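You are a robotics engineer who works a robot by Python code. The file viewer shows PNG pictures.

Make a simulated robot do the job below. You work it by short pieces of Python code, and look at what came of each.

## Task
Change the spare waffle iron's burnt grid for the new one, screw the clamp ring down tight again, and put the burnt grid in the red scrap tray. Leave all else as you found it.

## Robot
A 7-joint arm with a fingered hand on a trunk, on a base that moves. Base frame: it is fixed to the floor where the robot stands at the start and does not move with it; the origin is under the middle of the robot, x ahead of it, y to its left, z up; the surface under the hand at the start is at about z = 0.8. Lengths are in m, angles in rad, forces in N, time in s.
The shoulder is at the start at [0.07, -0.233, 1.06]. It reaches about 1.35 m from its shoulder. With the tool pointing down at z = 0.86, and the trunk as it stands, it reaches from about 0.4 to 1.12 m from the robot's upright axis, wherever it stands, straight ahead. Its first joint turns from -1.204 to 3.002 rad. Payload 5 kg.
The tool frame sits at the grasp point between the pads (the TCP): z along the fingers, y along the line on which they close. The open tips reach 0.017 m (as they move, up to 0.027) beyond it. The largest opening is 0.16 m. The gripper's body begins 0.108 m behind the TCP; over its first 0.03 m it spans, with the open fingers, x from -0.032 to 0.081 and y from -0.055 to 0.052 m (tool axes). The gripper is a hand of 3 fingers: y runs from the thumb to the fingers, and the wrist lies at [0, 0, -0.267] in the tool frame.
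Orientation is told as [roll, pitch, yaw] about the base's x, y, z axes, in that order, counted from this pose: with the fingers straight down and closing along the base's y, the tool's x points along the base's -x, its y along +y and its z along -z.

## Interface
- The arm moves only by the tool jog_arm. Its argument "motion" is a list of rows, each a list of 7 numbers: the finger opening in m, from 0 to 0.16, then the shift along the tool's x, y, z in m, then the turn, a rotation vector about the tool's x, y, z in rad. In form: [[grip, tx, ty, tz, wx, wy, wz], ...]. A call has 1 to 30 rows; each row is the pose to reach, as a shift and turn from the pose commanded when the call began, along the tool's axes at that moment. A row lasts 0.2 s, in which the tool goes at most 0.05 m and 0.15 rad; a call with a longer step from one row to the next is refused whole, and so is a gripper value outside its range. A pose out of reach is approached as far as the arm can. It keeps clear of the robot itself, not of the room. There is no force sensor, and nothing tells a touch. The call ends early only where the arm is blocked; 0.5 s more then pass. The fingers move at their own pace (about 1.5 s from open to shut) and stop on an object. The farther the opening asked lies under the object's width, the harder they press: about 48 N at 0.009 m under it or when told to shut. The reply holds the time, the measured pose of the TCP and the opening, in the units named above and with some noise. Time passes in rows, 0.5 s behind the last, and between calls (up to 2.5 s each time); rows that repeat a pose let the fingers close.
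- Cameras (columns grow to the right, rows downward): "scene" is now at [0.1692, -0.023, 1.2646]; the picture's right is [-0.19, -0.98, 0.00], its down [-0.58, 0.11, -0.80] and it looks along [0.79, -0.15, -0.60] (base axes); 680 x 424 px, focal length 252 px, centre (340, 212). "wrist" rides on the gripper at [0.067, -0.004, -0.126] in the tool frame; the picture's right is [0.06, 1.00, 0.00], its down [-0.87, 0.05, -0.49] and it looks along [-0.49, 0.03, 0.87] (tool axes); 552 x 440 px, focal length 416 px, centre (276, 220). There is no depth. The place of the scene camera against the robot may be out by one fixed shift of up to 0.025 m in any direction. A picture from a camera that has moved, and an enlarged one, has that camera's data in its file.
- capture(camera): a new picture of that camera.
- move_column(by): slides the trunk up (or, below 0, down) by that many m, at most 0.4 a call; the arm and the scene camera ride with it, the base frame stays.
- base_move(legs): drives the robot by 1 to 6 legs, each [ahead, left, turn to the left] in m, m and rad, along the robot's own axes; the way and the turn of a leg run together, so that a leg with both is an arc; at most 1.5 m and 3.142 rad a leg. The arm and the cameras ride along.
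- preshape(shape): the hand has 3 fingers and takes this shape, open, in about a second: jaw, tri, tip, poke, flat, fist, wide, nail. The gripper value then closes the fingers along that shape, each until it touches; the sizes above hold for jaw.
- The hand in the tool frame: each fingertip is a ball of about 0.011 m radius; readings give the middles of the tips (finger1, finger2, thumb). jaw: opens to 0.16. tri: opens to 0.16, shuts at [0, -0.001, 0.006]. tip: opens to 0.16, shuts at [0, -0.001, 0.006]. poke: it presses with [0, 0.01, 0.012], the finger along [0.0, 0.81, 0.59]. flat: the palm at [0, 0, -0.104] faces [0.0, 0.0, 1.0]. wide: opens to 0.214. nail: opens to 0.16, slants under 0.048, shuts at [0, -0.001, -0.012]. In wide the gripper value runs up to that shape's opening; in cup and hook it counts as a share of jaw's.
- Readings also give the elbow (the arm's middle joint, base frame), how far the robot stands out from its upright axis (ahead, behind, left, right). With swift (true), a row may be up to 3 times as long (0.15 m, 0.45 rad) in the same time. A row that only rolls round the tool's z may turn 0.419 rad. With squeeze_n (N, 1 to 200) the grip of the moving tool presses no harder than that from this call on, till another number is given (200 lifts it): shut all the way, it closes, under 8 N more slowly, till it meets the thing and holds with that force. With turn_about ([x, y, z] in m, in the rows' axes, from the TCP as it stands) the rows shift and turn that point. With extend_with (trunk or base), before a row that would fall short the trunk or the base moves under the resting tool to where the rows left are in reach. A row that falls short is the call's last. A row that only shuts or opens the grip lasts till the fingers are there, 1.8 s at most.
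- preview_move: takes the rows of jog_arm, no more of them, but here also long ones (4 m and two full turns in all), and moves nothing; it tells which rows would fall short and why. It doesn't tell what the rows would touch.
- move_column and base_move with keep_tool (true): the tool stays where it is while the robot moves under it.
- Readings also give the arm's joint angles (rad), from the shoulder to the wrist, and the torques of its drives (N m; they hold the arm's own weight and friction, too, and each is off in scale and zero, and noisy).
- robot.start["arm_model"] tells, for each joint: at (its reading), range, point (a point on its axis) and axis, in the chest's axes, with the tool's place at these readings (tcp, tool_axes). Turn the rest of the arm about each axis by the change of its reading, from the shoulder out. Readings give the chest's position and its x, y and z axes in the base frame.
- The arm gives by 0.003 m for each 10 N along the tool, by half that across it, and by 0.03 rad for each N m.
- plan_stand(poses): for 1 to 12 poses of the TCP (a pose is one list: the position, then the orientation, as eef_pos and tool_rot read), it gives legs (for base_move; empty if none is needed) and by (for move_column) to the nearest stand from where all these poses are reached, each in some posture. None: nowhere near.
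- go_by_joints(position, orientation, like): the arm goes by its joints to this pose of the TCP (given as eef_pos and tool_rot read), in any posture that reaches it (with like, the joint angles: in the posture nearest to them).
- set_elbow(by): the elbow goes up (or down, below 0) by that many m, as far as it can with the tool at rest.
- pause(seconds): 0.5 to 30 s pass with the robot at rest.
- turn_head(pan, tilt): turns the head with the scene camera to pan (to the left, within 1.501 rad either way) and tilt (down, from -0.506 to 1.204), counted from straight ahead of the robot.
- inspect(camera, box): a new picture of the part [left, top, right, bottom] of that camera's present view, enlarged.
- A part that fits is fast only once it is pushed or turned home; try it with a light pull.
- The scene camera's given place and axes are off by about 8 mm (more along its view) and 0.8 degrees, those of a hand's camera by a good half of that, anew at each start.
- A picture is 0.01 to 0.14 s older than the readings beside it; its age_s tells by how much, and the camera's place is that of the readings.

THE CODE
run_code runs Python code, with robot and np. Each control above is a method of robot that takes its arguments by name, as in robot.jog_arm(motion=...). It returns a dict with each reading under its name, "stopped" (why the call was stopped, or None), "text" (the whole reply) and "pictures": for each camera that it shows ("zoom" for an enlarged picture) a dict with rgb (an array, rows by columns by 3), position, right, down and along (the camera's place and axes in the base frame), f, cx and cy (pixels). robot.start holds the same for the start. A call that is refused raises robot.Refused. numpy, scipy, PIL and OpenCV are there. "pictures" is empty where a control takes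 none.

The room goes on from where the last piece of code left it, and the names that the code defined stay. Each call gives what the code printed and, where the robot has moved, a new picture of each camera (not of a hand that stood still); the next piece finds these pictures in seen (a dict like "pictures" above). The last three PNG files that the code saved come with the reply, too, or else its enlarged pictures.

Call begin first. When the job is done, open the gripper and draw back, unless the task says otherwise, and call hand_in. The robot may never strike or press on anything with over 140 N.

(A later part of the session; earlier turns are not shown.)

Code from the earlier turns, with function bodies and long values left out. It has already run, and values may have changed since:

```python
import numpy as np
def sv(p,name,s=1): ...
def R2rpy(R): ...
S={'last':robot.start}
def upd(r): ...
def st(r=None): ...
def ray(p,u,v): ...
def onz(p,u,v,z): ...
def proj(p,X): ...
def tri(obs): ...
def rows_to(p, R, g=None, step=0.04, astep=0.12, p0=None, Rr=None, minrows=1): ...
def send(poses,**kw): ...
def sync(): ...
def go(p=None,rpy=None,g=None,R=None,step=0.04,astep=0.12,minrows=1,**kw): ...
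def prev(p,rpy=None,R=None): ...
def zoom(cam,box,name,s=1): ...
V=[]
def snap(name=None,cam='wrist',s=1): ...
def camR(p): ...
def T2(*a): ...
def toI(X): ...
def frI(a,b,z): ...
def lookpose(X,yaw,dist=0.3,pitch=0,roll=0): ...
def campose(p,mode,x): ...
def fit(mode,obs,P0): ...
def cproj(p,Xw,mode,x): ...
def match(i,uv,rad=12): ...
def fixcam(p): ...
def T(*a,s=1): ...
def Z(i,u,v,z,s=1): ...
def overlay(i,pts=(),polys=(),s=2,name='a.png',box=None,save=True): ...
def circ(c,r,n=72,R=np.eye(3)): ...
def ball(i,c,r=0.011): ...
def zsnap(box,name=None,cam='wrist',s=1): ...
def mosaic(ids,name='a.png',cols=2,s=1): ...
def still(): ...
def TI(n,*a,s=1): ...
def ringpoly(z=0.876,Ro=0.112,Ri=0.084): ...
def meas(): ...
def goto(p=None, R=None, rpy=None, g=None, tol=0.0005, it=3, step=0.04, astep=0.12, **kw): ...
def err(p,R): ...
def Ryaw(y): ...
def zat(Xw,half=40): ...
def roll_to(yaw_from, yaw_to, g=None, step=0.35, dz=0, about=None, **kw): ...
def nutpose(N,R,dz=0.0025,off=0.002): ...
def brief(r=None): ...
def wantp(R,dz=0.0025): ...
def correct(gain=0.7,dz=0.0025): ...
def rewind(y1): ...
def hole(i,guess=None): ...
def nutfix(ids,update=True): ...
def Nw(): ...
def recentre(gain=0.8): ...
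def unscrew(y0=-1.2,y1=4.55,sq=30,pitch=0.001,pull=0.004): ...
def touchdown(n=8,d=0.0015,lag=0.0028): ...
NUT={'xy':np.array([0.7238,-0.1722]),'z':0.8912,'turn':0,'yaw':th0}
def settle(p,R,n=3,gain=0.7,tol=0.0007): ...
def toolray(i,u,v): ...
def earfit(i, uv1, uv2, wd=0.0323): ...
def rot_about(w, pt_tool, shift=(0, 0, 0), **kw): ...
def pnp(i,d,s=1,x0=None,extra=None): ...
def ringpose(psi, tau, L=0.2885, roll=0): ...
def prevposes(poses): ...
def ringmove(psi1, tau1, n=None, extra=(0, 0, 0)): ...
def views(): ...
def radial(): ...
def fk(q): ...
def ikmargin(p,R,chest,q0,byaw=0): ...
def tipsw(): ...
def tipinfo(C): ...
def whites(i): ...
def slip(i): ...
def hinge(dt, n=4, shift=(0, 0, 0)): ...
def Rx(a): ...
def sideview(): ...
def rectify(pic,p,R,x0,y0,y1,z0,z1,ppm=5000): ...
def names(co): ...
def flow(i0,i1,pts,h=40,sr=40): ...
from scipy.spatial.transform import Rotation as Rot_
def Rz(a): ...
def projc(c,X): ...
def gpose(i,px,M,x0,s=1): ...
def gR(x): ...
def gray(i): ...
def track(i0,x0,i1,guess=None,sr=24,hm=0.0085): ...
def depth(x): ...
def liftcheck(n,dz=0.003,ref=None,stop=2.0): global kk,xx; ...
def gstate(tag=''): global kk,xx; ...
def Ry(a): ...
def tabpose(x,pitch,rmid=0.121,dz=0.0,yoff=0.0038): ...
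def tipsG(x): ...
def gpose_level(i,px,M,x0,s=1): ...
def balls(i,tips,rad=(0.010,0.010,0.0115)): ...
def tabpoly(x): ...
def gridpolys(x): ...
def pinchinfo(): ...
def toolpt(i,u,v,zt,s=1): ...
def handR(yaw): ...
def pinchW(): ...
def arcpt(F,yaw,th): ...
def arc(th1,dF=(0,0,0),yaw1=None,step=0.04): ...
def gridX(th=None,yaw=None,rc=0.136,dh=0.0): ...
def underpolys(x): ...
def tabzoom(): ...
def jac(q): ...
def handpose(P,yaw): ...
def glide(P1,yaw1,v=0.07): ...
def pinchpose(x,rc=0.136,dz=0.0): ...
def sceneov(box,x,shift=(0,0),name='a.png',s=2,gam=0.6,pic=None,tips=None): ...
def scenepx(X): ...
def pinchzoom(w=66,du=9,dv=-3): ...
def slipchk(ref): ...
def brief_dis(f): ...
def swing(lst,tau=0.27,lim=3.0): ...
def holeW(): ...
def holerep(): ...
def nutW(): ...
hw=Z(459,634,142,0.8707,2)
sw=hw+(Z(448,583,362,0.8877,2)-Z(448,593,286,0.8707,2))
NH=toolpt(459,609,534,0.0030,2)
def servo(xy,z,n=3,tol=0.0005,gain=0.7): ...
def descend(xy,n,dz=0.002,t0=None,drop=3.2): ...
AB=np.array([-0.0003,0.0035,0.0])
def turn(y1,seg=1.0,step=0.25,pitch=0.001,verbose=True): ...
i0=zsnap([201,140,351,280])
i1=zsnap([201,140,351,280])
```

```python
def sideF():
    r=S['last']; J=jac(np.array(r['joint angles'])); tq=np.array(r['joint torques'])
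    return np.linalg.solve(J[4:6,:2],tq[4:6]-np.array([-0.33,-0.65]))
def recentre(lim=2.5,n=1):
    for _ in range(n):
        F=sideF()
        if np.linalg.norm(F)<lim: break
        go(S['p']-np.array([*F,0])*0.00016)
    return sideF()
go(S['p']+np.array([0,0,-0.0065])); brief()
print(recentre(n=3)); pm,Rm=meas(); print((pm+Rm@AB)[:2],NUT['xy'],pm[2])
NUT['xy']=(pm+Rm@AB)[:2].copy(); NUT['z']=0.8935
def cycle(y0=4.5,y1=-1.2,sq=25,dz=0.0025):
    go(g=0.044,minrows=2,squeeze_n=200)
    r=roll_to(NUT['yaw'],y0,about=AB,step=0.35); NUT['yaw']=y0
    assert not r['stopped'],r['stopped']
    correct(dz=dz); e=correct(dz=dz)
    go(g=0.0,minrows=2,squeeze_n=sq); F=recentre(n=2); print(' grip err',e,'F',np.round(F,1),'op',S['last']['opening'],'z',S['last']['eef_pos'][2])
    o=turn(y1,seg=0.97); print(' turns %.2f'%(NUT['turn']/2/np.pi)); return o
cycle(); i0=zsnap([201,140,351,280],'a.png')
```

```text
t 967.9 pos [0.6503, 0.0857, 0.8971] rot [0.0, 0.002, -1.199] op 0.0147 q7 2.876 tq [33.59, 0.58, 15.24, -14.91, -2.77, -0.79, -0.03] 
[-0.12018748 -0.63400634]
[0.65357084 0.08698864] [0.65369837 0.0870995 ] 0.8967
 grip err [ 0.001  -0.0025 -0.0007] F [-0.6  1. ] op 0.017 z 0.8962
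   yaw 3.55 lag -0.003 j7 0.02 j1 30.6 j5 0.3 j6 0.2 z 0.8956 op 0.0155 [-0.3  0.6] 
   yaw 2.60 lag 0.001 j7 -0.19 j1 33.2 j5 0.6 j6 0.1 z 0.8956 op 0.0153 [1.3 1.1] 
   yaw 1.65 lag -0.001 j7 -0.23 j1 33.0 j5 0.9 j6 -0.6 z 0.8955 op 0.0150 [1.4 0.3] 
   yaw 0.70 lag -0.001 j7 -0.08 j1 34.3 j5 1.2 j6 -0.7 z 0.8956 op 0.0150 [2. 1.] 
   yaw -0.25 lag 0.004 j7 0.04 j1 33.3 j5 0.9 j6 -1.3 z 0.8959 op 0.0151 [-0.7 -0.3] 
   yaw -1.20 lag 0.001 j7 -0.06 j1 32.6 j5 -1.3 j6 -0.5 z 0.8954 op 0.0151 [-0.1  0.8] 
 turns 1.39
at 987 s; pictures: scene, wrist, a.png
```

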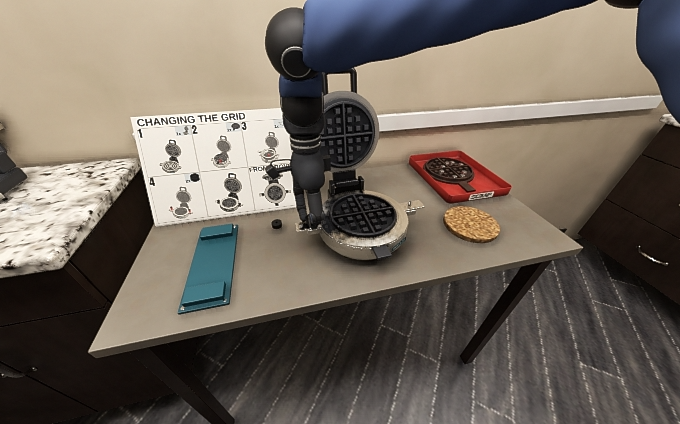

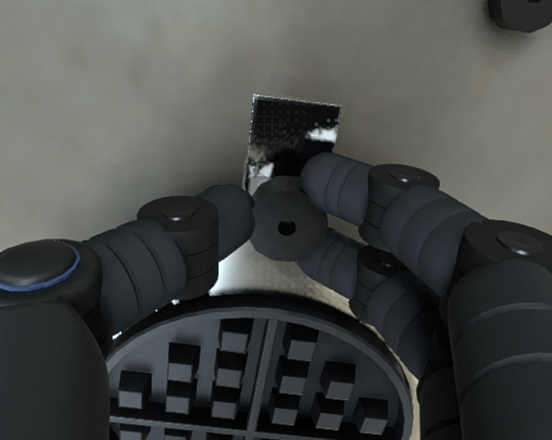

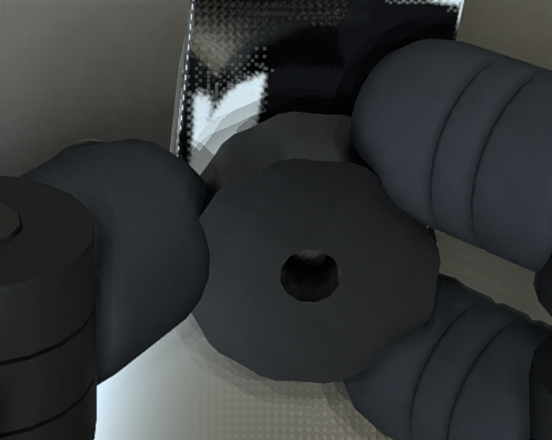

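```python
ids=[i0]
for _ in range(2):
    cycle(); ids.append(zsnap([201,140,351,280]))
mosaic(ids,'a.png',cols=3)
```

```text
grip err [-0.0016 -0.0007 -0.0007] F [0.9 0.9] op 0.0193 z 0.896
   yaw 3.55 lag -0.003 j7 -0.05 j1 31.5 j5 -1.3 j6 -1.1 z 0.8937 op 0.0190 [-0.7 -0.4] 
   yaw 2.60 lag -0.004 j7 -0.06 j1 32.2 j5 -2.4 j6 -1.1 z 0.8954 op 0.0190 [-0.6  1.2] 
   yaw 1.65 lag -0.006 j7 -0.06 j1 31.8 j5 0.2 j6 0.1 z 0.8930 op 0.0189 [0.4 0.9] 
   yaw 0.70 lag -0.007 j7 0.01 j1 31.8 j5 -1.2 j6 0.1 z 0.8940 op 0.0185 [ 0.4 -0.2] 
   yaw -0.25 lag -0.004 j7 -0.03 j1 32.6 j5 1.2 j6 -0.3 z 0.8928 op 0.0188 [0.3 0.3] 
   yaw -1.20 lag 0.001 j7 -0.12 j1 31.6 j5 0.5 j6 -0.6 z 0.8937 op 0.0188 [-0.3 -1.7] 
 turns 2.30
 grip err [0.0008 0.0009 0.0005] F [-0.9  2.1] op 0.0195 z 0.8933
   yaw 3.55 lag 0.002 j7 -0.16 j1 31.9 j5 -2.0 j6 -1.5 z 0.8929 op 0.0188 [-1.4  1.2] 
   yaw 2.60 lag -0.005 j7 -0.11 j1 31.9 j5 -2.6 j6 -0.6 z 0.8921 op 0.0187 [-0.2  0.8] 
   yaw 1.65 lag 0.001 j7 -0.27 j1 32.4 j5 -2.0 j6 0.2 z 0.8934 op 0.0182 [-0.7  2.3] 
   yaw 0.70 lag -0.000 j7 -0.14 j1 33.8 j5 0.9 j6 0.4 z 0.8920 op 0.0177 [1.  0.9] 
   yaw -0.25 lag -0.008 j7 -0.08 j1 34.1 j5 2.7 j6 -0.2 z 0.8933 op 0.0177 [ 0.7 -0.2] 
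   yaw -1.20 lag -0.005 j7 0.03 j1 33.5 j5 1.8 j6 -0.4 z 0.8935 op 0.0174 [-0.1 -1.7] 
 turns 3.21
at 1024 s; pictures: scene, wrist, a.png
```

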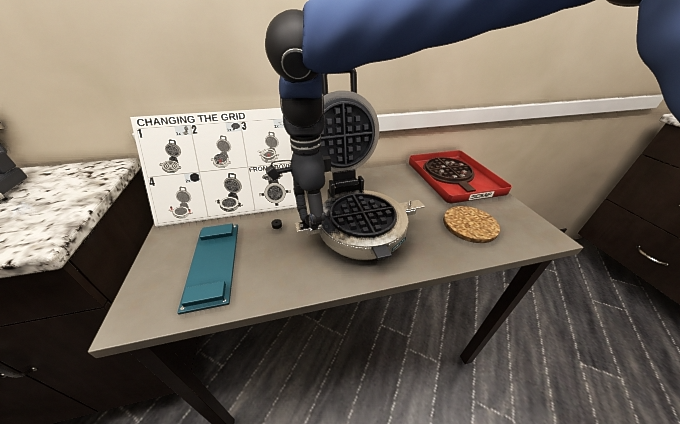

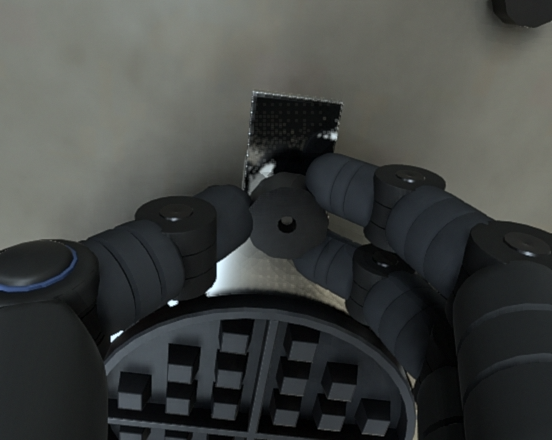

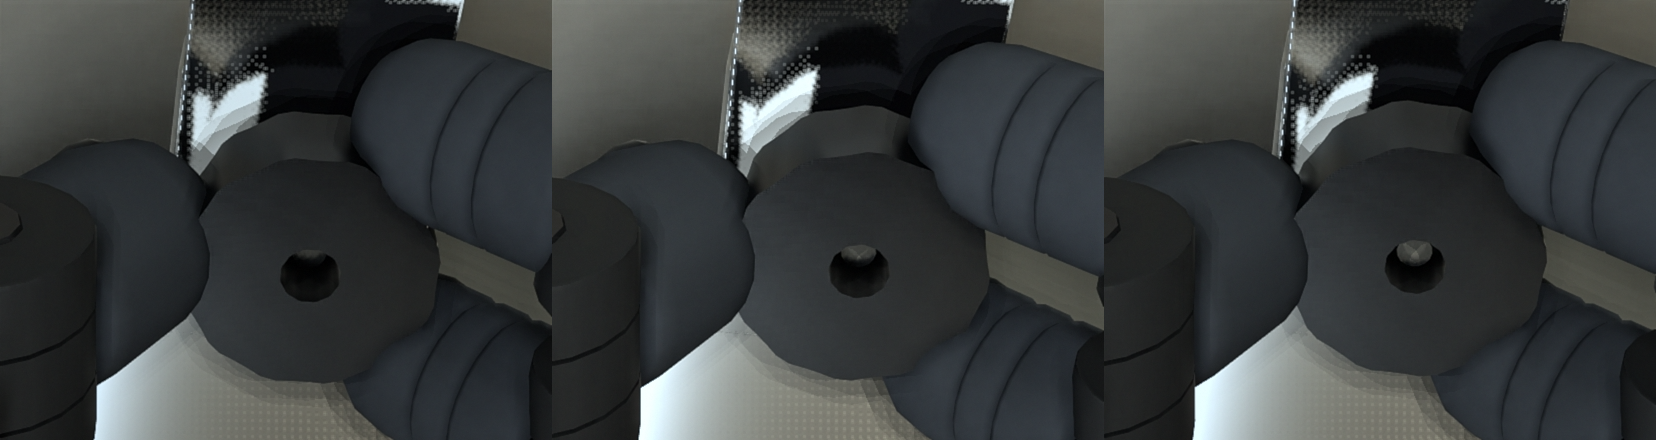

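```python
def regrip(y0=4.5,sq=45,dz=0.002):
    go(g=0.044,minrows=2,squeeze_n=200)
    r=roll_to(NUT['yaw'],y0,about=AB,step=0.35); NUT['yaw']=y0
    assert not r['stopped'],r['stopped']
    correct(dz=dz); e=correct(dz=dz)
    go(g=0.0,minrows=2,squeeze_n=sq); F=recentre(n=2); print(' grip err',e,'F',np.round(F,1),'op',S['last']['opening'],'z',S['last']['eef_pos'][2])
regrip()
ids=[]
for y_ in np.linspace(4.5,-1.2,13)[1:]:
    o=turn(y_,seg=0.5,step=0.16); ids.append(zsnap([241,175,331,265]))
    if abs(o[-1][2])>0.9: break
print('turns',NUT['turn']/2/np.pi); mosaic(ids,'a.png',cols=4,s=0.75)
```

```text
grip err [-0.0001 -0.      0.0002] F [1.7 0.5] op 0.02 z 0.89
   yaw 4.03 lag 0.006 j7 -0.13 j1 32.1 j5 -2.1 j6 -0.7 z 0.8905 op 0.0182 [-0.4  1.1] 
   yaw 3.55 lag 0.005 j7 -0.05 j1 32.5 j5 -2.9 j6 -0.9 z 0.8919 op 0.0182 [-0.3  1.3] 
   yaw 3.08 lag 0.004 j7 -0.14 j1 33.4 j5 -2.9 j6 -0.9 z 0.8905 op 0.0182 [0.4 1.4] 
   yaw 2.60 lag -0.001 j7 -0.09 j1 33.4 j5 0.4 j6 0.1 z 0.8911 op 0.0183 [0.5 2. ] 
   yaw 2.12 lag 0.001 j7 -0.19 j1 33.7 j5 0.1 j6 0.1 z 0.8913 op 0.0184 [1.  0.5] 
   yaw 1.65 lag 0.003 j7 -0.15 j1 31.6 j5 0.6 j6 0.7 z 0.8895 op 0.0184 [1.8 0.7] 
   yaw 1.17 lag -0.000 j7 0.01 j1 34.7 j5 0.8 j6 -0.3 z 0.8908 op 0.0182 [2.  0.6] 
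   yaw 0.70 lag 0.006 j7 -0.20 j1 36.2 j5 2.3 j6 -0.4 z 0.8913 op 0.0181 [ 1.  -0.8] 
   yaw 0.22 lag 0.005 j7 -0.04 j1 36.6 j5 1.8 j6 -0.7 z 0.8904 op 0.0181 [ 0.7 -1.4] 
   yaw -0.25 lag 0.005 j7 -0.07 j1 36.3 j5 0.7 j6 -1.3 z 0.8906 op 0.0181 [ 0.3 -1.7] 
   yaw -0.73 lag 0.004 j7 0.03 j1 37.5 j5 -0.5 j6 -1.8 z 0.8905 op 0.0181 [-0.3 -1.8] 
   yaw -1.20 lag 0.006 j7 -0.02 j1 35.9 j5 -1.0 j6 -1.4 z 0.8906 op 0.0181 [-0.2 -2.1] 
turns 4.114155278925495
at 1048 s; pictures: scene, wrist, a.png
```

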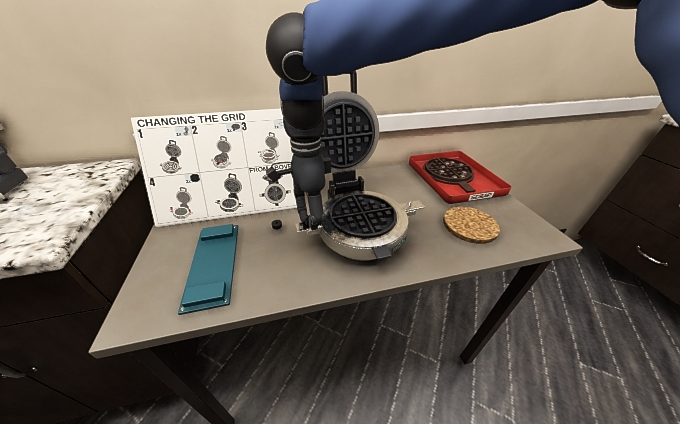

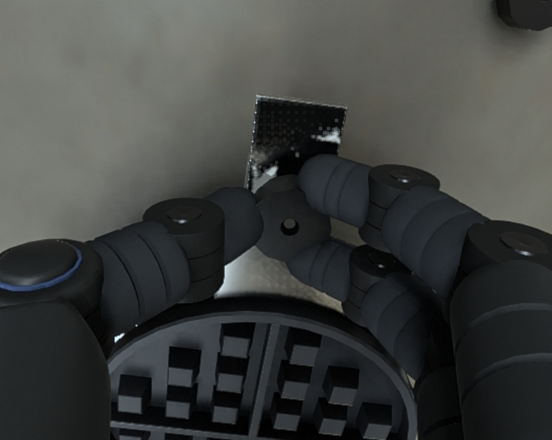

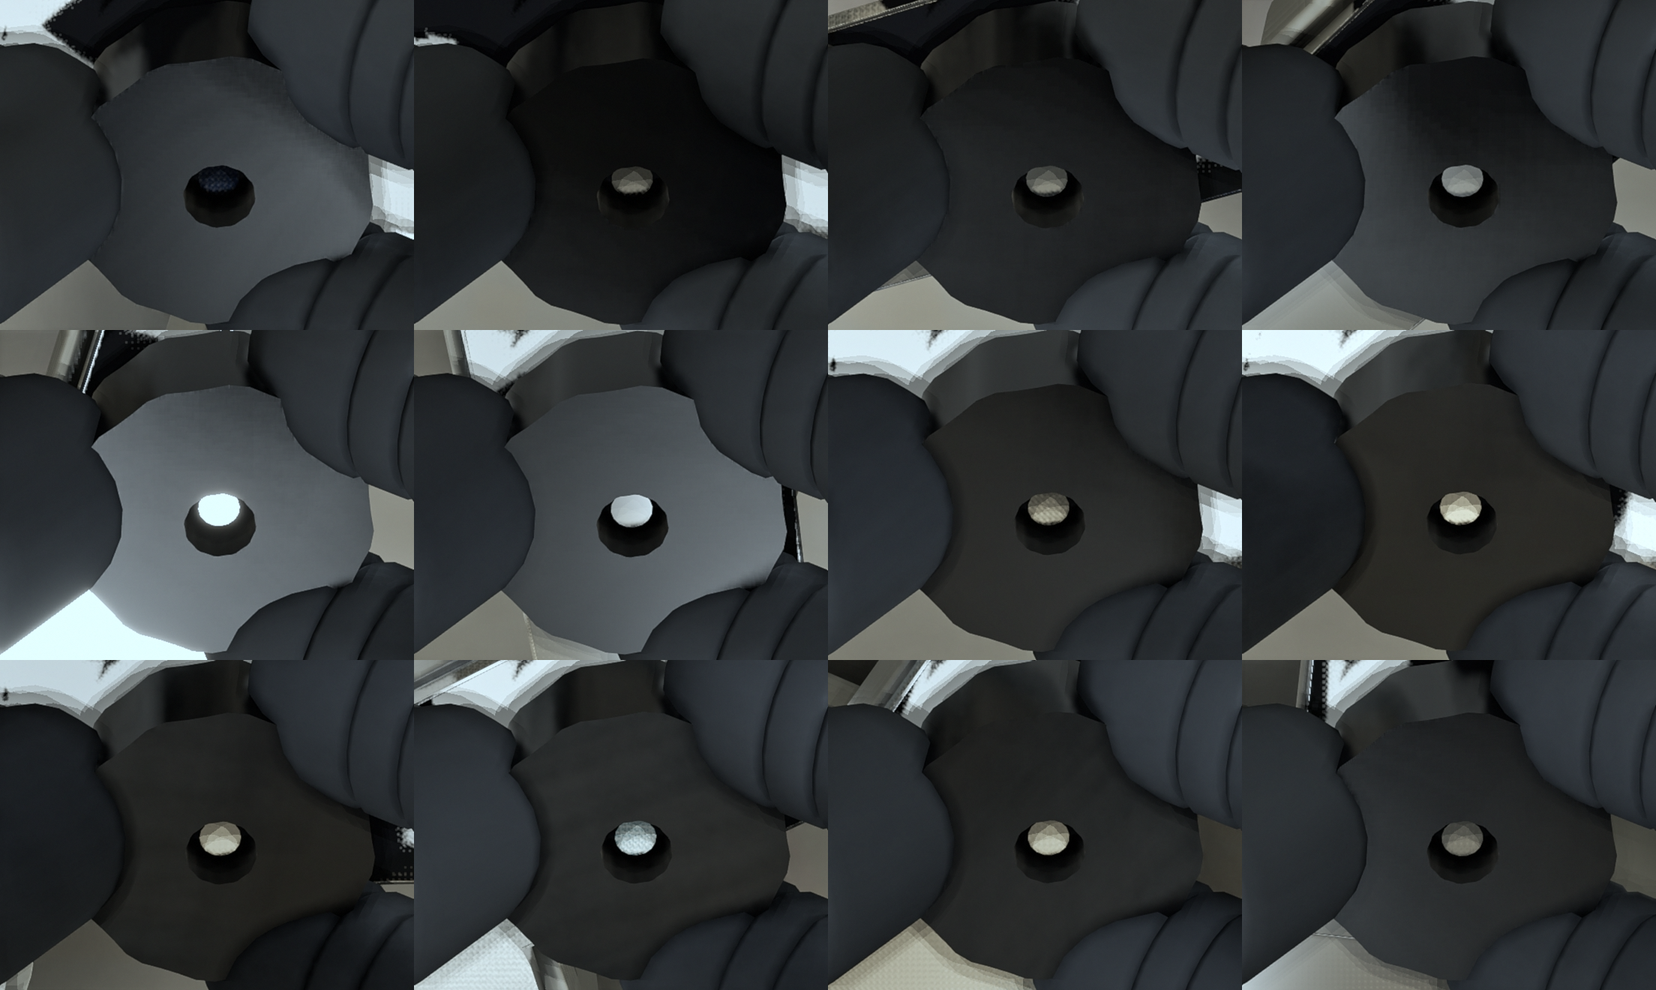

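```python
regrip(y0=4.5,sq=45,dz=0.002)
ims=[zsnap([241,175,331,265])]
for y in [3.9,3.3,2.7,2.1,1.5]:
    o=turn(y,seg=0.6,step=0.16)
    ims.append(zsnap([241,175,331,265]))
    if abs(o[-1][2])>0.7: break
print('turns',NUT['turn']/2/np.pi)
```

```text
grip err [-0.0007  0.0001 -0.0005] F [ 1.5 -0.2] op 0.0203 z 0.8912
   yaw 4.20 lag 0.007 j7 -0.08 j1 31.8 j5 -2.4 j6 -1.0 z 0.8909 op 0.0167 [-1.4  0.6] 
   yaw 3.90 lag 0.004 j7 0.00 j1 32.1 j5 0.3 j6 -1.3 z 0.8911 op 0.0164 [-0.5  1.9] 
   yaw 3.60 lag 0.003 j7 -0.02 j1 32.4 j5 1.0 j6 -0.8 z 0.8903 op 0.0159 [-1.1  1. ] 
   yaw 3.30 lag 0.002 j7 0.23 j1 32.9 j5 0.3 j6 -0.2 z 0.8921 op 0.0142 [-0.9  0.2] 
   yaw 2.70 lag 0.008 j7 0.09 j1 35.0 j5 1.0 j6 -0.2 z 0.8921 op 0.0131 [ 1.1 -1.5] 
   yaw 2.40 lag 0.013 j7 0.22 j1 33.5 j5 2.3 j6 -0.4 z 0.8922 op 0.0129 [ 0.4 -2.6] 
   yaw 2.10 lag 0.014 j7 0.17 j1 33.7 j5 2.7 j6 -0.5 z 0.8931 op 0.0123 [-1.  -4.3] 
   yaw 1.80 lag 0.015 j7 0.25 j1 34.3 j5 1.9 j6 -1.0 z 0.8914 op 0.0123 [-0.2 -5.1] 
   yaw 1.50 lag 0.016 j7 0.37 j1 33.2 j5 2.3 j6 -1.4 z 0.8923 op 0.0124 [-2.4 -7.1] 
turns 4.591620108201182
at 1070 s; pictures: scene, wrist, 1547_zoom.png, 1552_zoom.png, 1557_zoom.png
```

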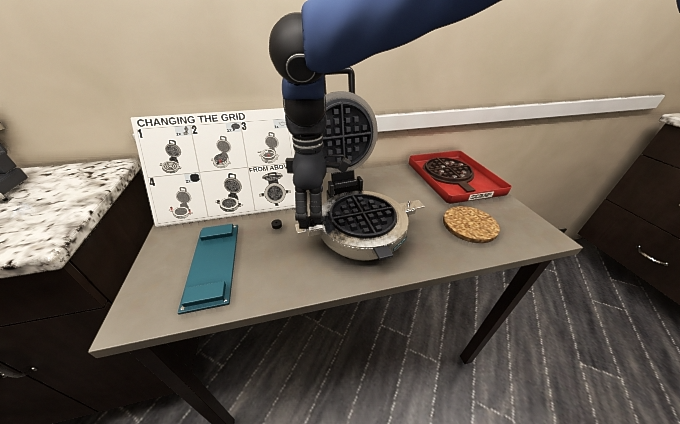

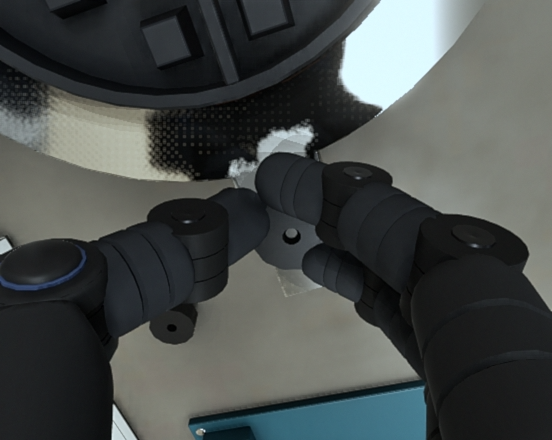

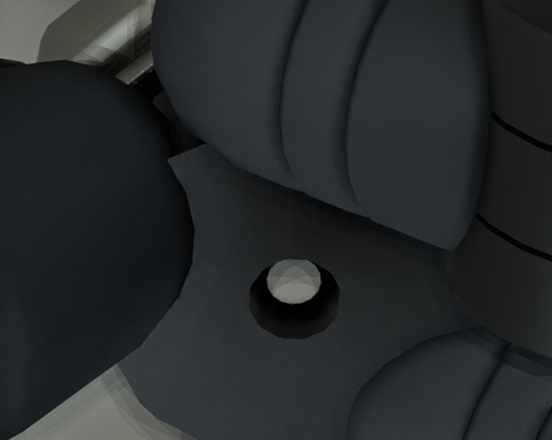

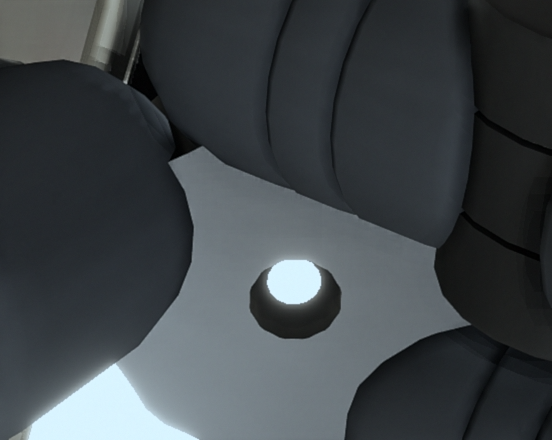

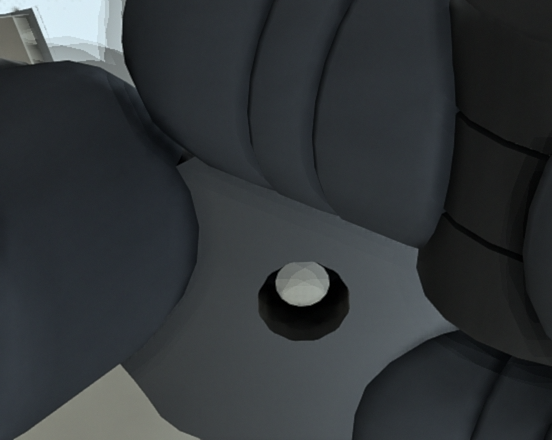

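```python
go(g=0.046,minrows=2,squeeze_n=200); brief()
mosaic(ims,'a.png',cols=3,s=0.8)
goto(wantp(Ryaw(1.5),0.035),Ryaw(1.5)); brief()
i1=zat(Nw(),60); sv(V[i1],'b.png',1)
zsnap([285,175,435,275],'c.png','scene',2)
```

```text
t 1072.1 pos [0.6558, 0.0815, 0.8896] rot [0.002, 0.002, 1.501] op 0.046 q7 0.199 tq [32.53, -1.48, 16.39, -14.06, -0.27, -0.7, 0.08] 
t 1074.1 pos [0.657, 0.0875, 0.9248] rot [0.001, -0.002, 1.5] op 0.0464 q7 0.192 tq [31.76, -1.92, 16.21, -16.53, -0.25, -0.63, -0.04]
at 1074 s; pictures: scene, wrist, a.png, b.png, c.png
```

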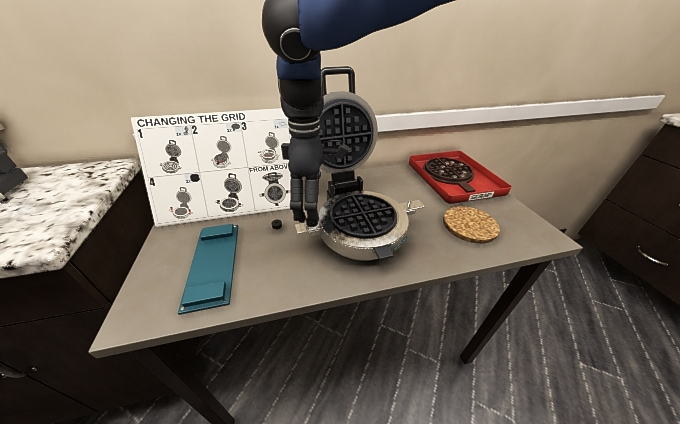

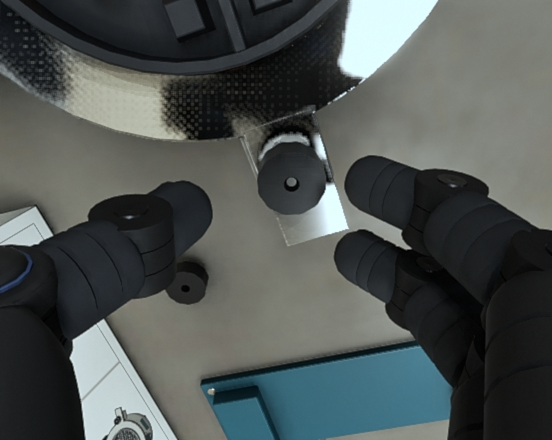

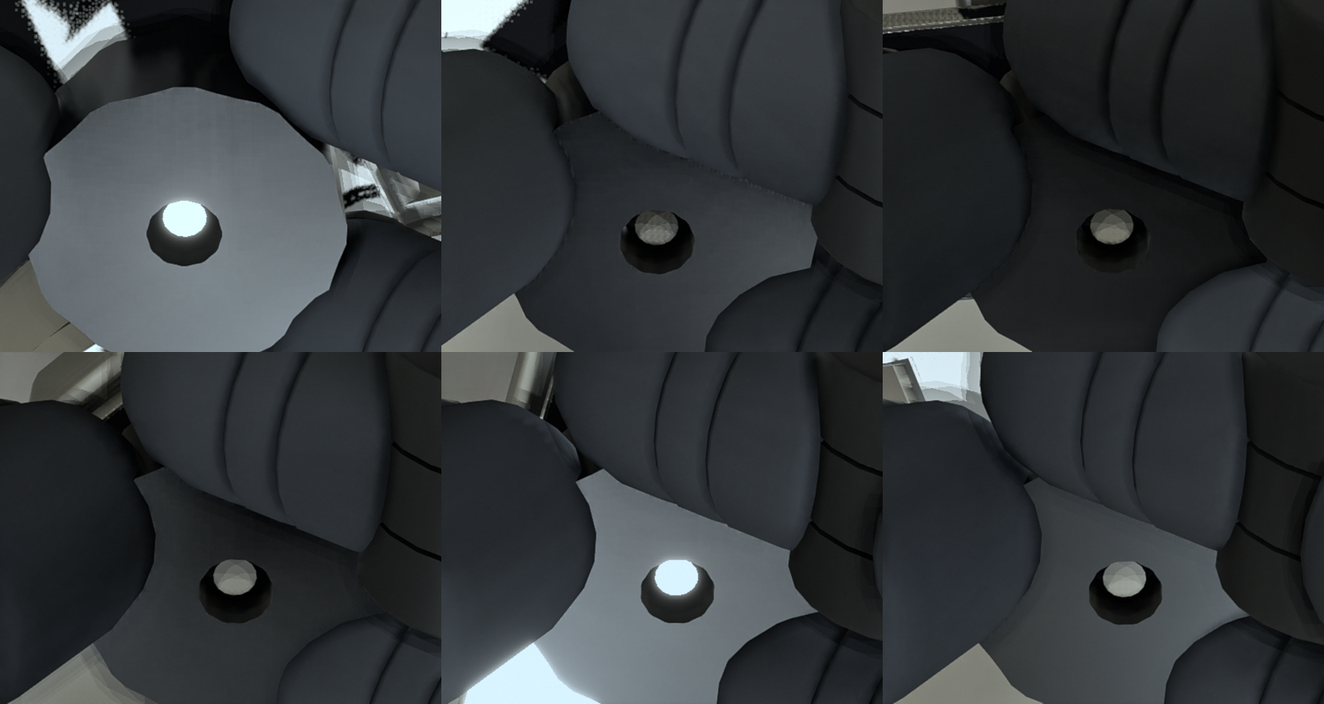

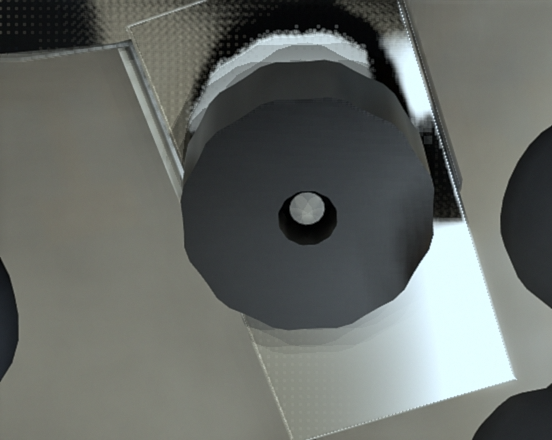

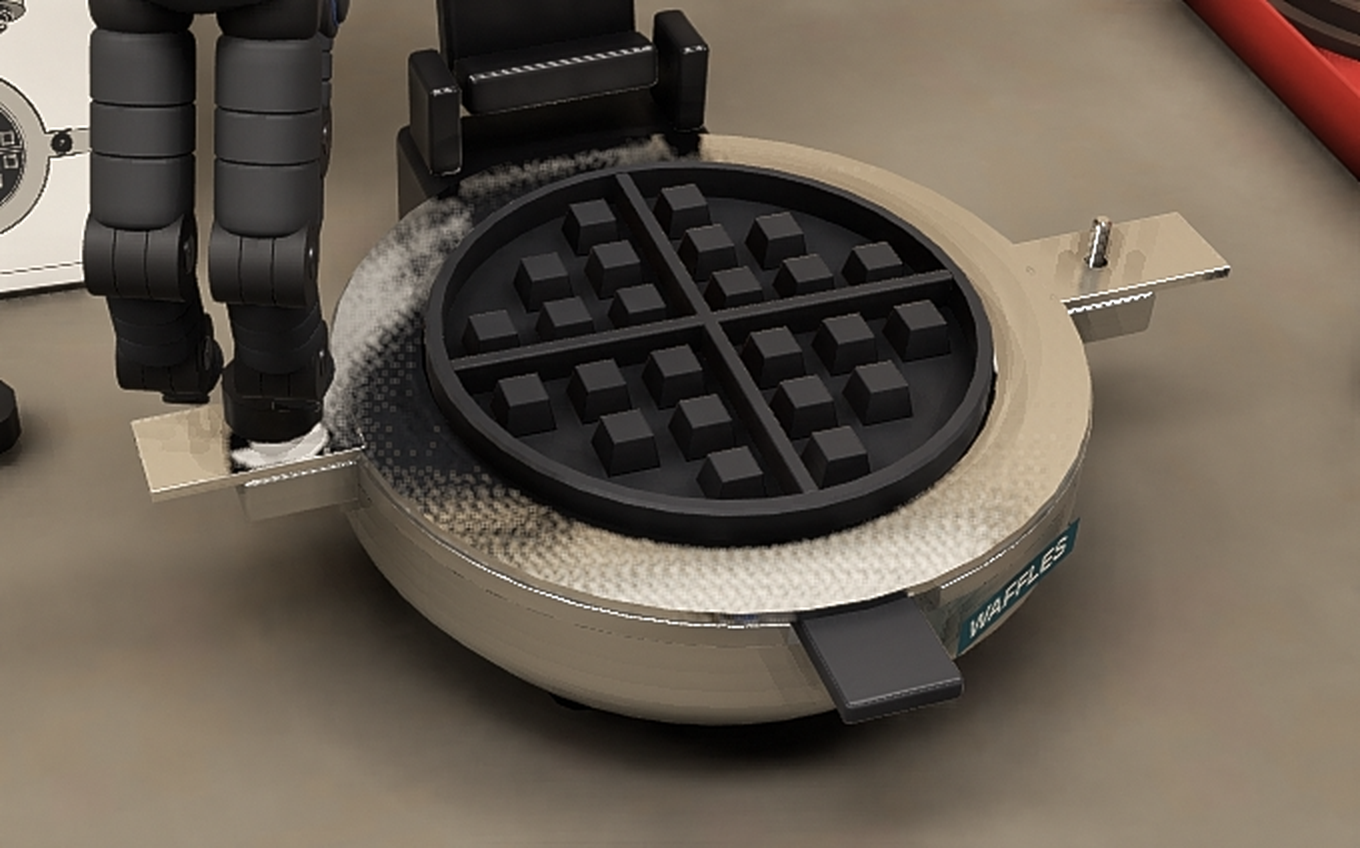

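```python
print(len(V), ims, i1)
for k,p in enumerate(V[:130]):
    if p.get('cam')=='wrist':
        e=p['eef']; 
        yaw=Rot_.from_matrix(p['Rt']@Ryaw(0).T).as_rotvec()
        print(k,np.round(e,4),np.round(yaw,2),'f',round(p['f']))
```

```text
489 [481, 482, 483, 484, 485, 486] 487
0 [0.5961 0.2621 1.2015] [ 0.  0. -0.] f 416
1 [0.5961 0.2621 1.2015] [ 0.  0. -0.] f 416
2 [0.6001 0.0538 1.1232] [ 0.  0. -0.] f 416
3 [ 0.6175 -0.1484  1.1208] [ 0.  0. -0.] f 416
4 [ 0.6163 -0.3788  1.1169] [ 0.  0. -0.] f 416
5 [ 0.5473 -0.1986  1.1182] [ 0. -0. -0.] f 416
6 [ 0.5473 -0.1986  1.1182] [ 0. -0. -0.] f 416
7 [ 0.5473 -0.1986  1.1182] [ 0. -0. -0.] f 416
8 [ 0.5473 -0.1986  1.1182] [ 0. -0. -0.] f 416
9 [ 0.6223 -0.0582  1.0118] [0.   0.   0.25] f 416
10 [ 0.66   -0.1052  1.0146] [ 0.   -0.01  1.  ] f 416
11 [ 0.718  -0.1285  1.0411] [0.  0.  1.7] f 416
12 [ 0.6544 -0.0555  1.0914] [-0.04  0.3   0.25] f 416
13 [ 0.6267 -0.0013  1.0158] [-0.  -0.  -0.5] f 416
14 [0.6604 0.0509 1.0421] [ 0.   -0.01 -1.2 ] f 416
15 [ 0.5793 -0.0715  0.9741] [ 0.05 -0.4   0.25] f 416
16 [0.5031 0.3022 1.0644] [ 0.   0.1 -0. ] f 416
17 [0.5506 0.1911 1.0497] [-0. -0.  1.] f 416
18 [ 0.6806 -0.4036  1.0127] [-0.03  0.24  0.25] f 416
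19 [ 0.7022 -0.4747  0.994 ] [-0.   -0.01  1.2 ] f 416
20 [ 0.5744 -0.3755  0.9281] [-0.02 -0.5  -0.07] f 416
26 [0.6535 0.0981 0.9907] [-0.06  0.51  0.24] f 416
27 [0.6535 0.0981 0.9907] [-0.06  0.51  0.24] f 1435
28 [0.657  0.093  0.9213] [-0.    0.    0.25] f 416
29 [0.657  0.093  0.9213] [-0.    0.    0.25] f 2288
30 [0.6566 0.0934 0.921 ] [0.  0.  1.8] f 2288
31 [0.6567 0.0931 0.9208] [ 0.   -0.   -1.21] f 2288
32 [0.652  0.0922 0.895 ] [-0.    0.01 -1.2 ] f 416
33 [0.6532 0.0921 0.8934] [-0.   0.  -1.2] f 416
35 [0.6532 0.0921 0.8934] [-0.   0.  -1.2] f 1526
37 [0.6539 0.0911 0.8926] [ 0.01  0.   -0.69] f 1526
38 [0.6546 0.0897 0.8936] [ 0.    0.01 -0.44] f 1526
39 [0.6575 0.0891 0.8932] [0.01 0.01 0.36] f 1526
40 [0.66   0.0921 0.8938] [0.01 0.   1.17] f 1526
41 [0.6611 0.0949 0.8937] [0.   0.   1.97] f 1526
43 [0.6529 0.0949 0.8947] [-0.   -0.   -1.76] f 1526
44 [0.653  0.0949 0.8949] [-0.   -0.   -1.76] f 1526
45 [0.6537 0.0946 0.8947] [-0.    0.01 -1.72] f 1526
46 [0.6524 0.0954 0.8971] [-0.01 -0.   -1.73] f 1526
47 [0.6533 0.0968 0.8971] [-0.    0.01 -1.72] f 1526
48 [0.6521 0.0937 0.898 ] [-0.01  0.01 -1.73] f 1526
49 [0.6588 0.096  0.8969] [0.01 0.   2.5 ] f 1526
50 [0.6557 0.0892 0.8972] [0.   0.01 0.4 ] f 1526
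52 [0.6528 0.0956 0.8985] [-0.    0.01 -1.73] f 1526
53 [0.6529 0.0953 0.9039] [-0.    0.01 -1.73] f 1526
54 [0.652  0.0965 0.9557] [0.   0.01 0.25] f 416
56 [0.652  0.0965 0.9557] [0.   0.01 0.25] f 2615
57 [0.5352 0.1352 0.8171] [0.   0.   0.24] f 416
58 [0.5339 0.1362 0.8476] [-0.    0.    0.24] f 416
60 [ 0.7187 -0.1677  0.9224] [ 0.    0.01 -2.18] f 1831
61 [ 0.7247 -0.1669  0.9233] [ 0.   -0.01  2.19] f 1831
62 [ 0.7231 -0.1742  0.9222] [ 0.01 -0.    0.3 ] f 1831
63 [ 0.7177 -0.1724  0.9222] [ 0.   0.  -1.5] f 1831
64 [ 0.7217 -0.1697  0.8927] [ 0.  -0.  -1.5] f 1526
65 [ 0.7216 -0.1702  0.8928] [ 0.01 -0.   -1.31] f 1526
66 [ 0.7227 -0.1662  0.894 ] [ 0.   -0.   -2.09] f 1526
67 [ 0.7215 -0.1664  0.8919] [ 0.01  0.   -2.08] f 1526
68 [ 0.7211 -0.1684  0.8944] [ 0.01  0.01 -2.08] f 1526
70 [ 0.7211 -0.1684  0.8944] [ 0.01  0.01 -2.08] f 416
72 [ 0.7213 -0.1686  0.8943] [ 0.01  0.01 -2.08] f 416
73 [ 0.7213 -0.1686  0.8943] [ 0.01  0.01 -2.08] f 1526
74 [ 0.727  -0.1675  0.8946] [ 0.   -0.01  2.19] f 1526
75 [ 0.7246 -0.1733  0.8928] [ 0.01 -0.    0.24] f 1526
76 [ 0.7211 -0.1668  0.8955] [ 0.01 -0.01 -2.08] f 1526
77 [ 0.7211 -0.1668  0.8954] [ 0.01 -0.01 -2.08] f 1526
78 [ 0.7215 -0.1671  0.8967] [ 0.01  0.01 -2.08] f 1526
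79 [ 0.7215 -0.1671  0.8967] [ 0.01  0.01 -2.08] f 1526
80 [ 0.7203 -0.1672  0.8975] [ 0.01  0.01 -2.08] f 1526
81 [ 0.7197 -0.1687  0.9028] [ 0.01  0.01 -2.08] f 1526
83 [ 0.7213 -0.1677  0.953 ] [ 0.   -0.    0.24] f 2610
84 [ 0.7213 -0.1677  0.953 ] [ 0.   -0.    0.24] f 416
86 [0.7223 0.1928 0.8497] [ 0.   -0.01  0.24] f 416
87 [ 0.7297 -0.1906  0.9153] [ 0.   -0.    1.82] f 416
88 [ 0.7297 -0.1906  0.9153] [ 0.   -0.    1.82] f 1308
89 [ 0.7269 -0.1916  0.9139] [-0.   -0.   -1.33] f 1308
90 [ 0.7279 -0.1897  0.9154] [0.   0.   1.82] f 1308
91 [ 0.7313 -0.193   0.8746] [-0.   -0.01  1.82] f 416
92 [ 0.7305 -0.1924  0.8734] [-0.   -0.    1.82] f 1144
94 [ 0.7299 -0.1915  0.8762] [ 0.   -0.    1.81] f 1144
96 [ 0.7305 -0.1902  0.8811] [ 0.   -0.    1.81] f 1144
98 [ 0.7308 -0.1899  0.8815] [ 0.01 -0.    1.81] f 416
99 [ 0.7302 -0.1909  0.8854] [ 0.   -0.    1.82] f 1144
102 [ 0.7306 -0.1902  0.8852] [ 0.04 -0.03  1.82] f 1144
104 [ 0.729  -0.1923  0.8853] [ 0.07 -0.06  1.82] f 1144
106 [ 0.729  -0.1923  0.8853] [ 0.11 -0.09  1.82] f 1144
108 [ 0.7309 -0.1924  0.8873] [ 0.07 -0.05  1.82] f 416
111 [ 0.7309 -0.1924  0.8873] [ 0.07 -0.05  1.82] f 964
112 [ 0.724  -0.1926  0.887 ] [-0.01 -0.    1.82] f 416
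113 [ 0.7242 -0.193   0.8863] [-0.01  0.    1.82] f 416
114 [ 0.7243 -0.1929  0.8864] [-0.01  0.    1.82] f 416
115 [ 0.7242 -0.1929  0.8867] [-0.01  0.    1.82] f 416
117 [ 0.7242 -0.1929  0.8866] [-0.01  0.    1.82] f 416
118 [ 0.7245 -0.1913  0.9155] [-0.01  0.    1.82] f 1144
123 [ 0.7207 -0.1884  0.9139] [-0.    0.   -1.33] f 1077
124 [ 0.7203 -0.188   0.9162] [0.   0.   1.82] f 1077
125 [ 0.7197 -0.1867  0.8859] [-0.06  0.05  1.79] f 416
126 [ 0.7194 -0.1876  0.8877] [-0.06  0.04  1.79] f 1077
129 [ 0.7195 -0.1877  0.8879] [-0.06  0.04  1.79] f 416
at 1074 s; pictures: none, as the robot has not moved
```

```python
new=[]
for y,ref in [(1.8,30),(0.25,29)]:
    R=Ryaw(y)
    # same place relative to the nut as in the old view
    old=V[ref]['eef']
    goto([NUT['xy'][0],NUT['xy'][1],0.921],R); NUT['yaw']=y
    new.append(zat(Nw(),40))
mosaic([30,new[0],29,new[1],27,35],'a.png',cols=2)
for i in [30,new[0],29,new[1]]: print(V[i]['f'],V[i]['cx'],V[i]['cy'],V[i]['eef'])
```

```text
2288.3 287.0 352.0 [0.6566 0.0934 0.921 ]
2288.3 270.5 396.0 [0.6542 0.0871 0.9233]
2288.3 248.5 368.5 [0.657  0.093  0.9213]
2288.3 276.0 396.0 [0.6545 0.0871 0.9207]
at 1080 s; pictures: scene, wrist, a.png
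```

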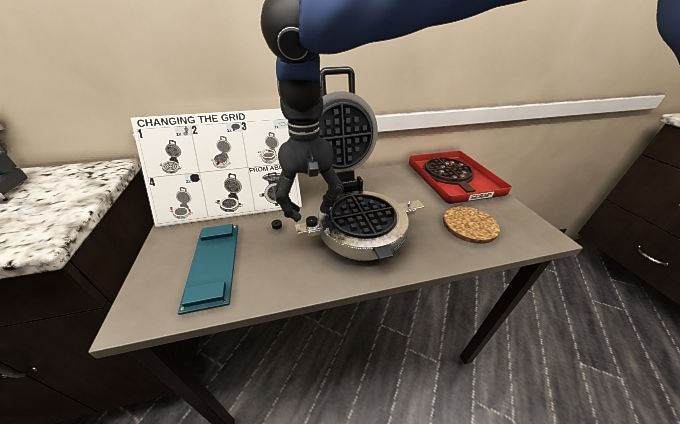

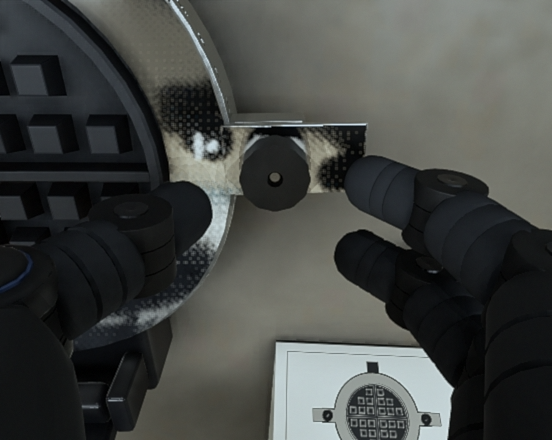

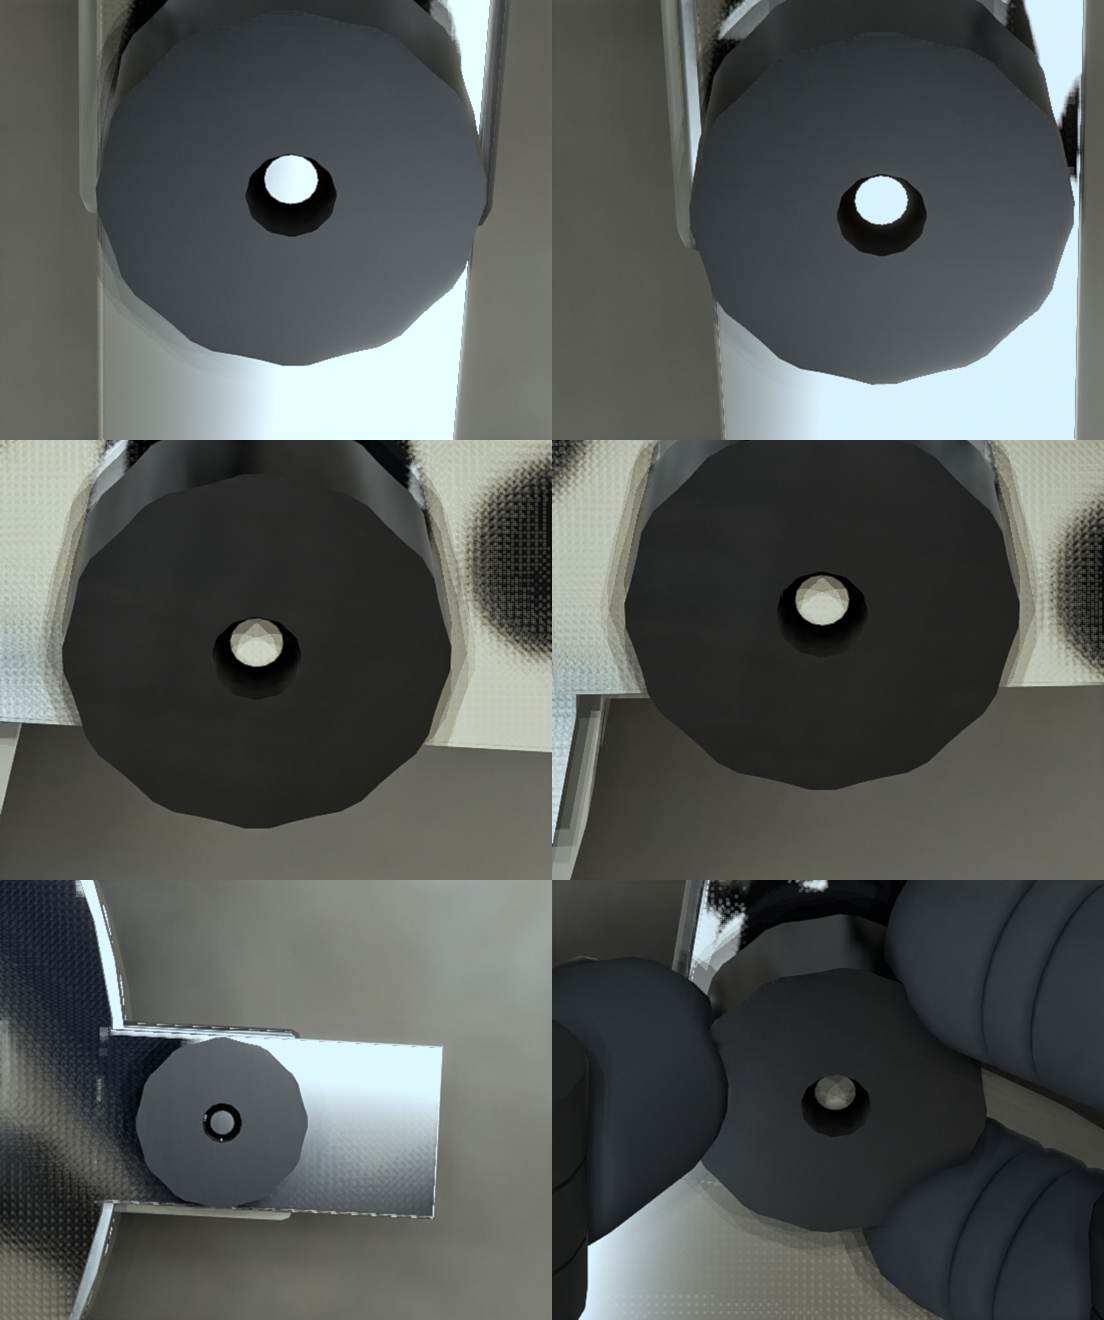

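```python
Xw=nutfix(new,update=False)
NUT['xy']=Xw[:2].copy()
y=1.8; R=Ryaw(y)
goto(wantp(R,0.031),R,g=0.044); NUT['yaw']=y
ia=zat(Nw(),45)
goto(wantp(R,0.001),R,step=0.015); print(correct(dz=0.001)); brief()
go(g=0.0,minrows=2,squeeze_n=45); F=recentre(n=2); print(F); brief()
ims=[zsnap([231,165,341,275])]
for k in range(5):
    y1=y-0.09
    r=roll_to(y,y1,about=AB,step=0.05); y=y1; NUT['yaw']=y
    pm,Rm=meas(); lag=Rot_.from_matrix(Rm@S['R'].T).as_rotvec()[2]
    print(round(y,2),'lag %.3f'%lag,r['joint torques'],r['opening'],np.round(((pm+Rm@AB)[:2]-NUT['xy'])*1000,1))
    ims.append(zsnap([231,165,341,275]))
mosaic(ims,'a.png',cols=3)
```

```text
nut [0.6504 0.0853 0.889 ] pred [0.65357084 0.08698864] 0.8894 res 0.5 sc [0.38, 0.28]
[ 0.001  -0.0011  0.0001]
t 1087.0 pos [0.6529, 0.0869, 0.8903] rot [0.0, 0.0, 1.804] op 0.0445 q7 -0.086 tq [32.33, 0.01, 15.84, -15.11, -0.15, -0.63, 0.04] 
[0.99022568 0.50239827]
t 1088.9 pos [0.6528, 0.0867, 0.89] rot [0.017, -0.001, 1.802] op 0.0206 q7 -0.094 tq [31.27, -1.68, 17.44, -15.15, -0.21, -0.93, -0.1] 
1.71 lag 0.013 [33.32, -2.53, 21.36, -17.4, 2.59, -1.01, 0.52] 0.0204 [-2.1 -1.6]
1.62 lag 0.027 [33.2, -3.8, 22.04, -19.61, 3.98, -1.17, 0.72] 0.0205 [-1.6 -2.7]
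1.53 lag 0.033 [31.62, -5.5, 24.27, -19.5, 6.33, -1.45, 0.98] 0.02 [-0.9 -3.7]
1.44 lag 0.042 [30.67, -5.59, 23.77, -21.11, 7.78, -2.09, 1.34] 0.0207 [-0.9 -3.7]
1.35 lag 0.058 [29.86, -6.04, 24.74, -20.08, 9.27, -1.91, 1.49] 0.0208 [-1.3 -3.9]
at 1093 s; pictures: scene, wrist, a.png
```

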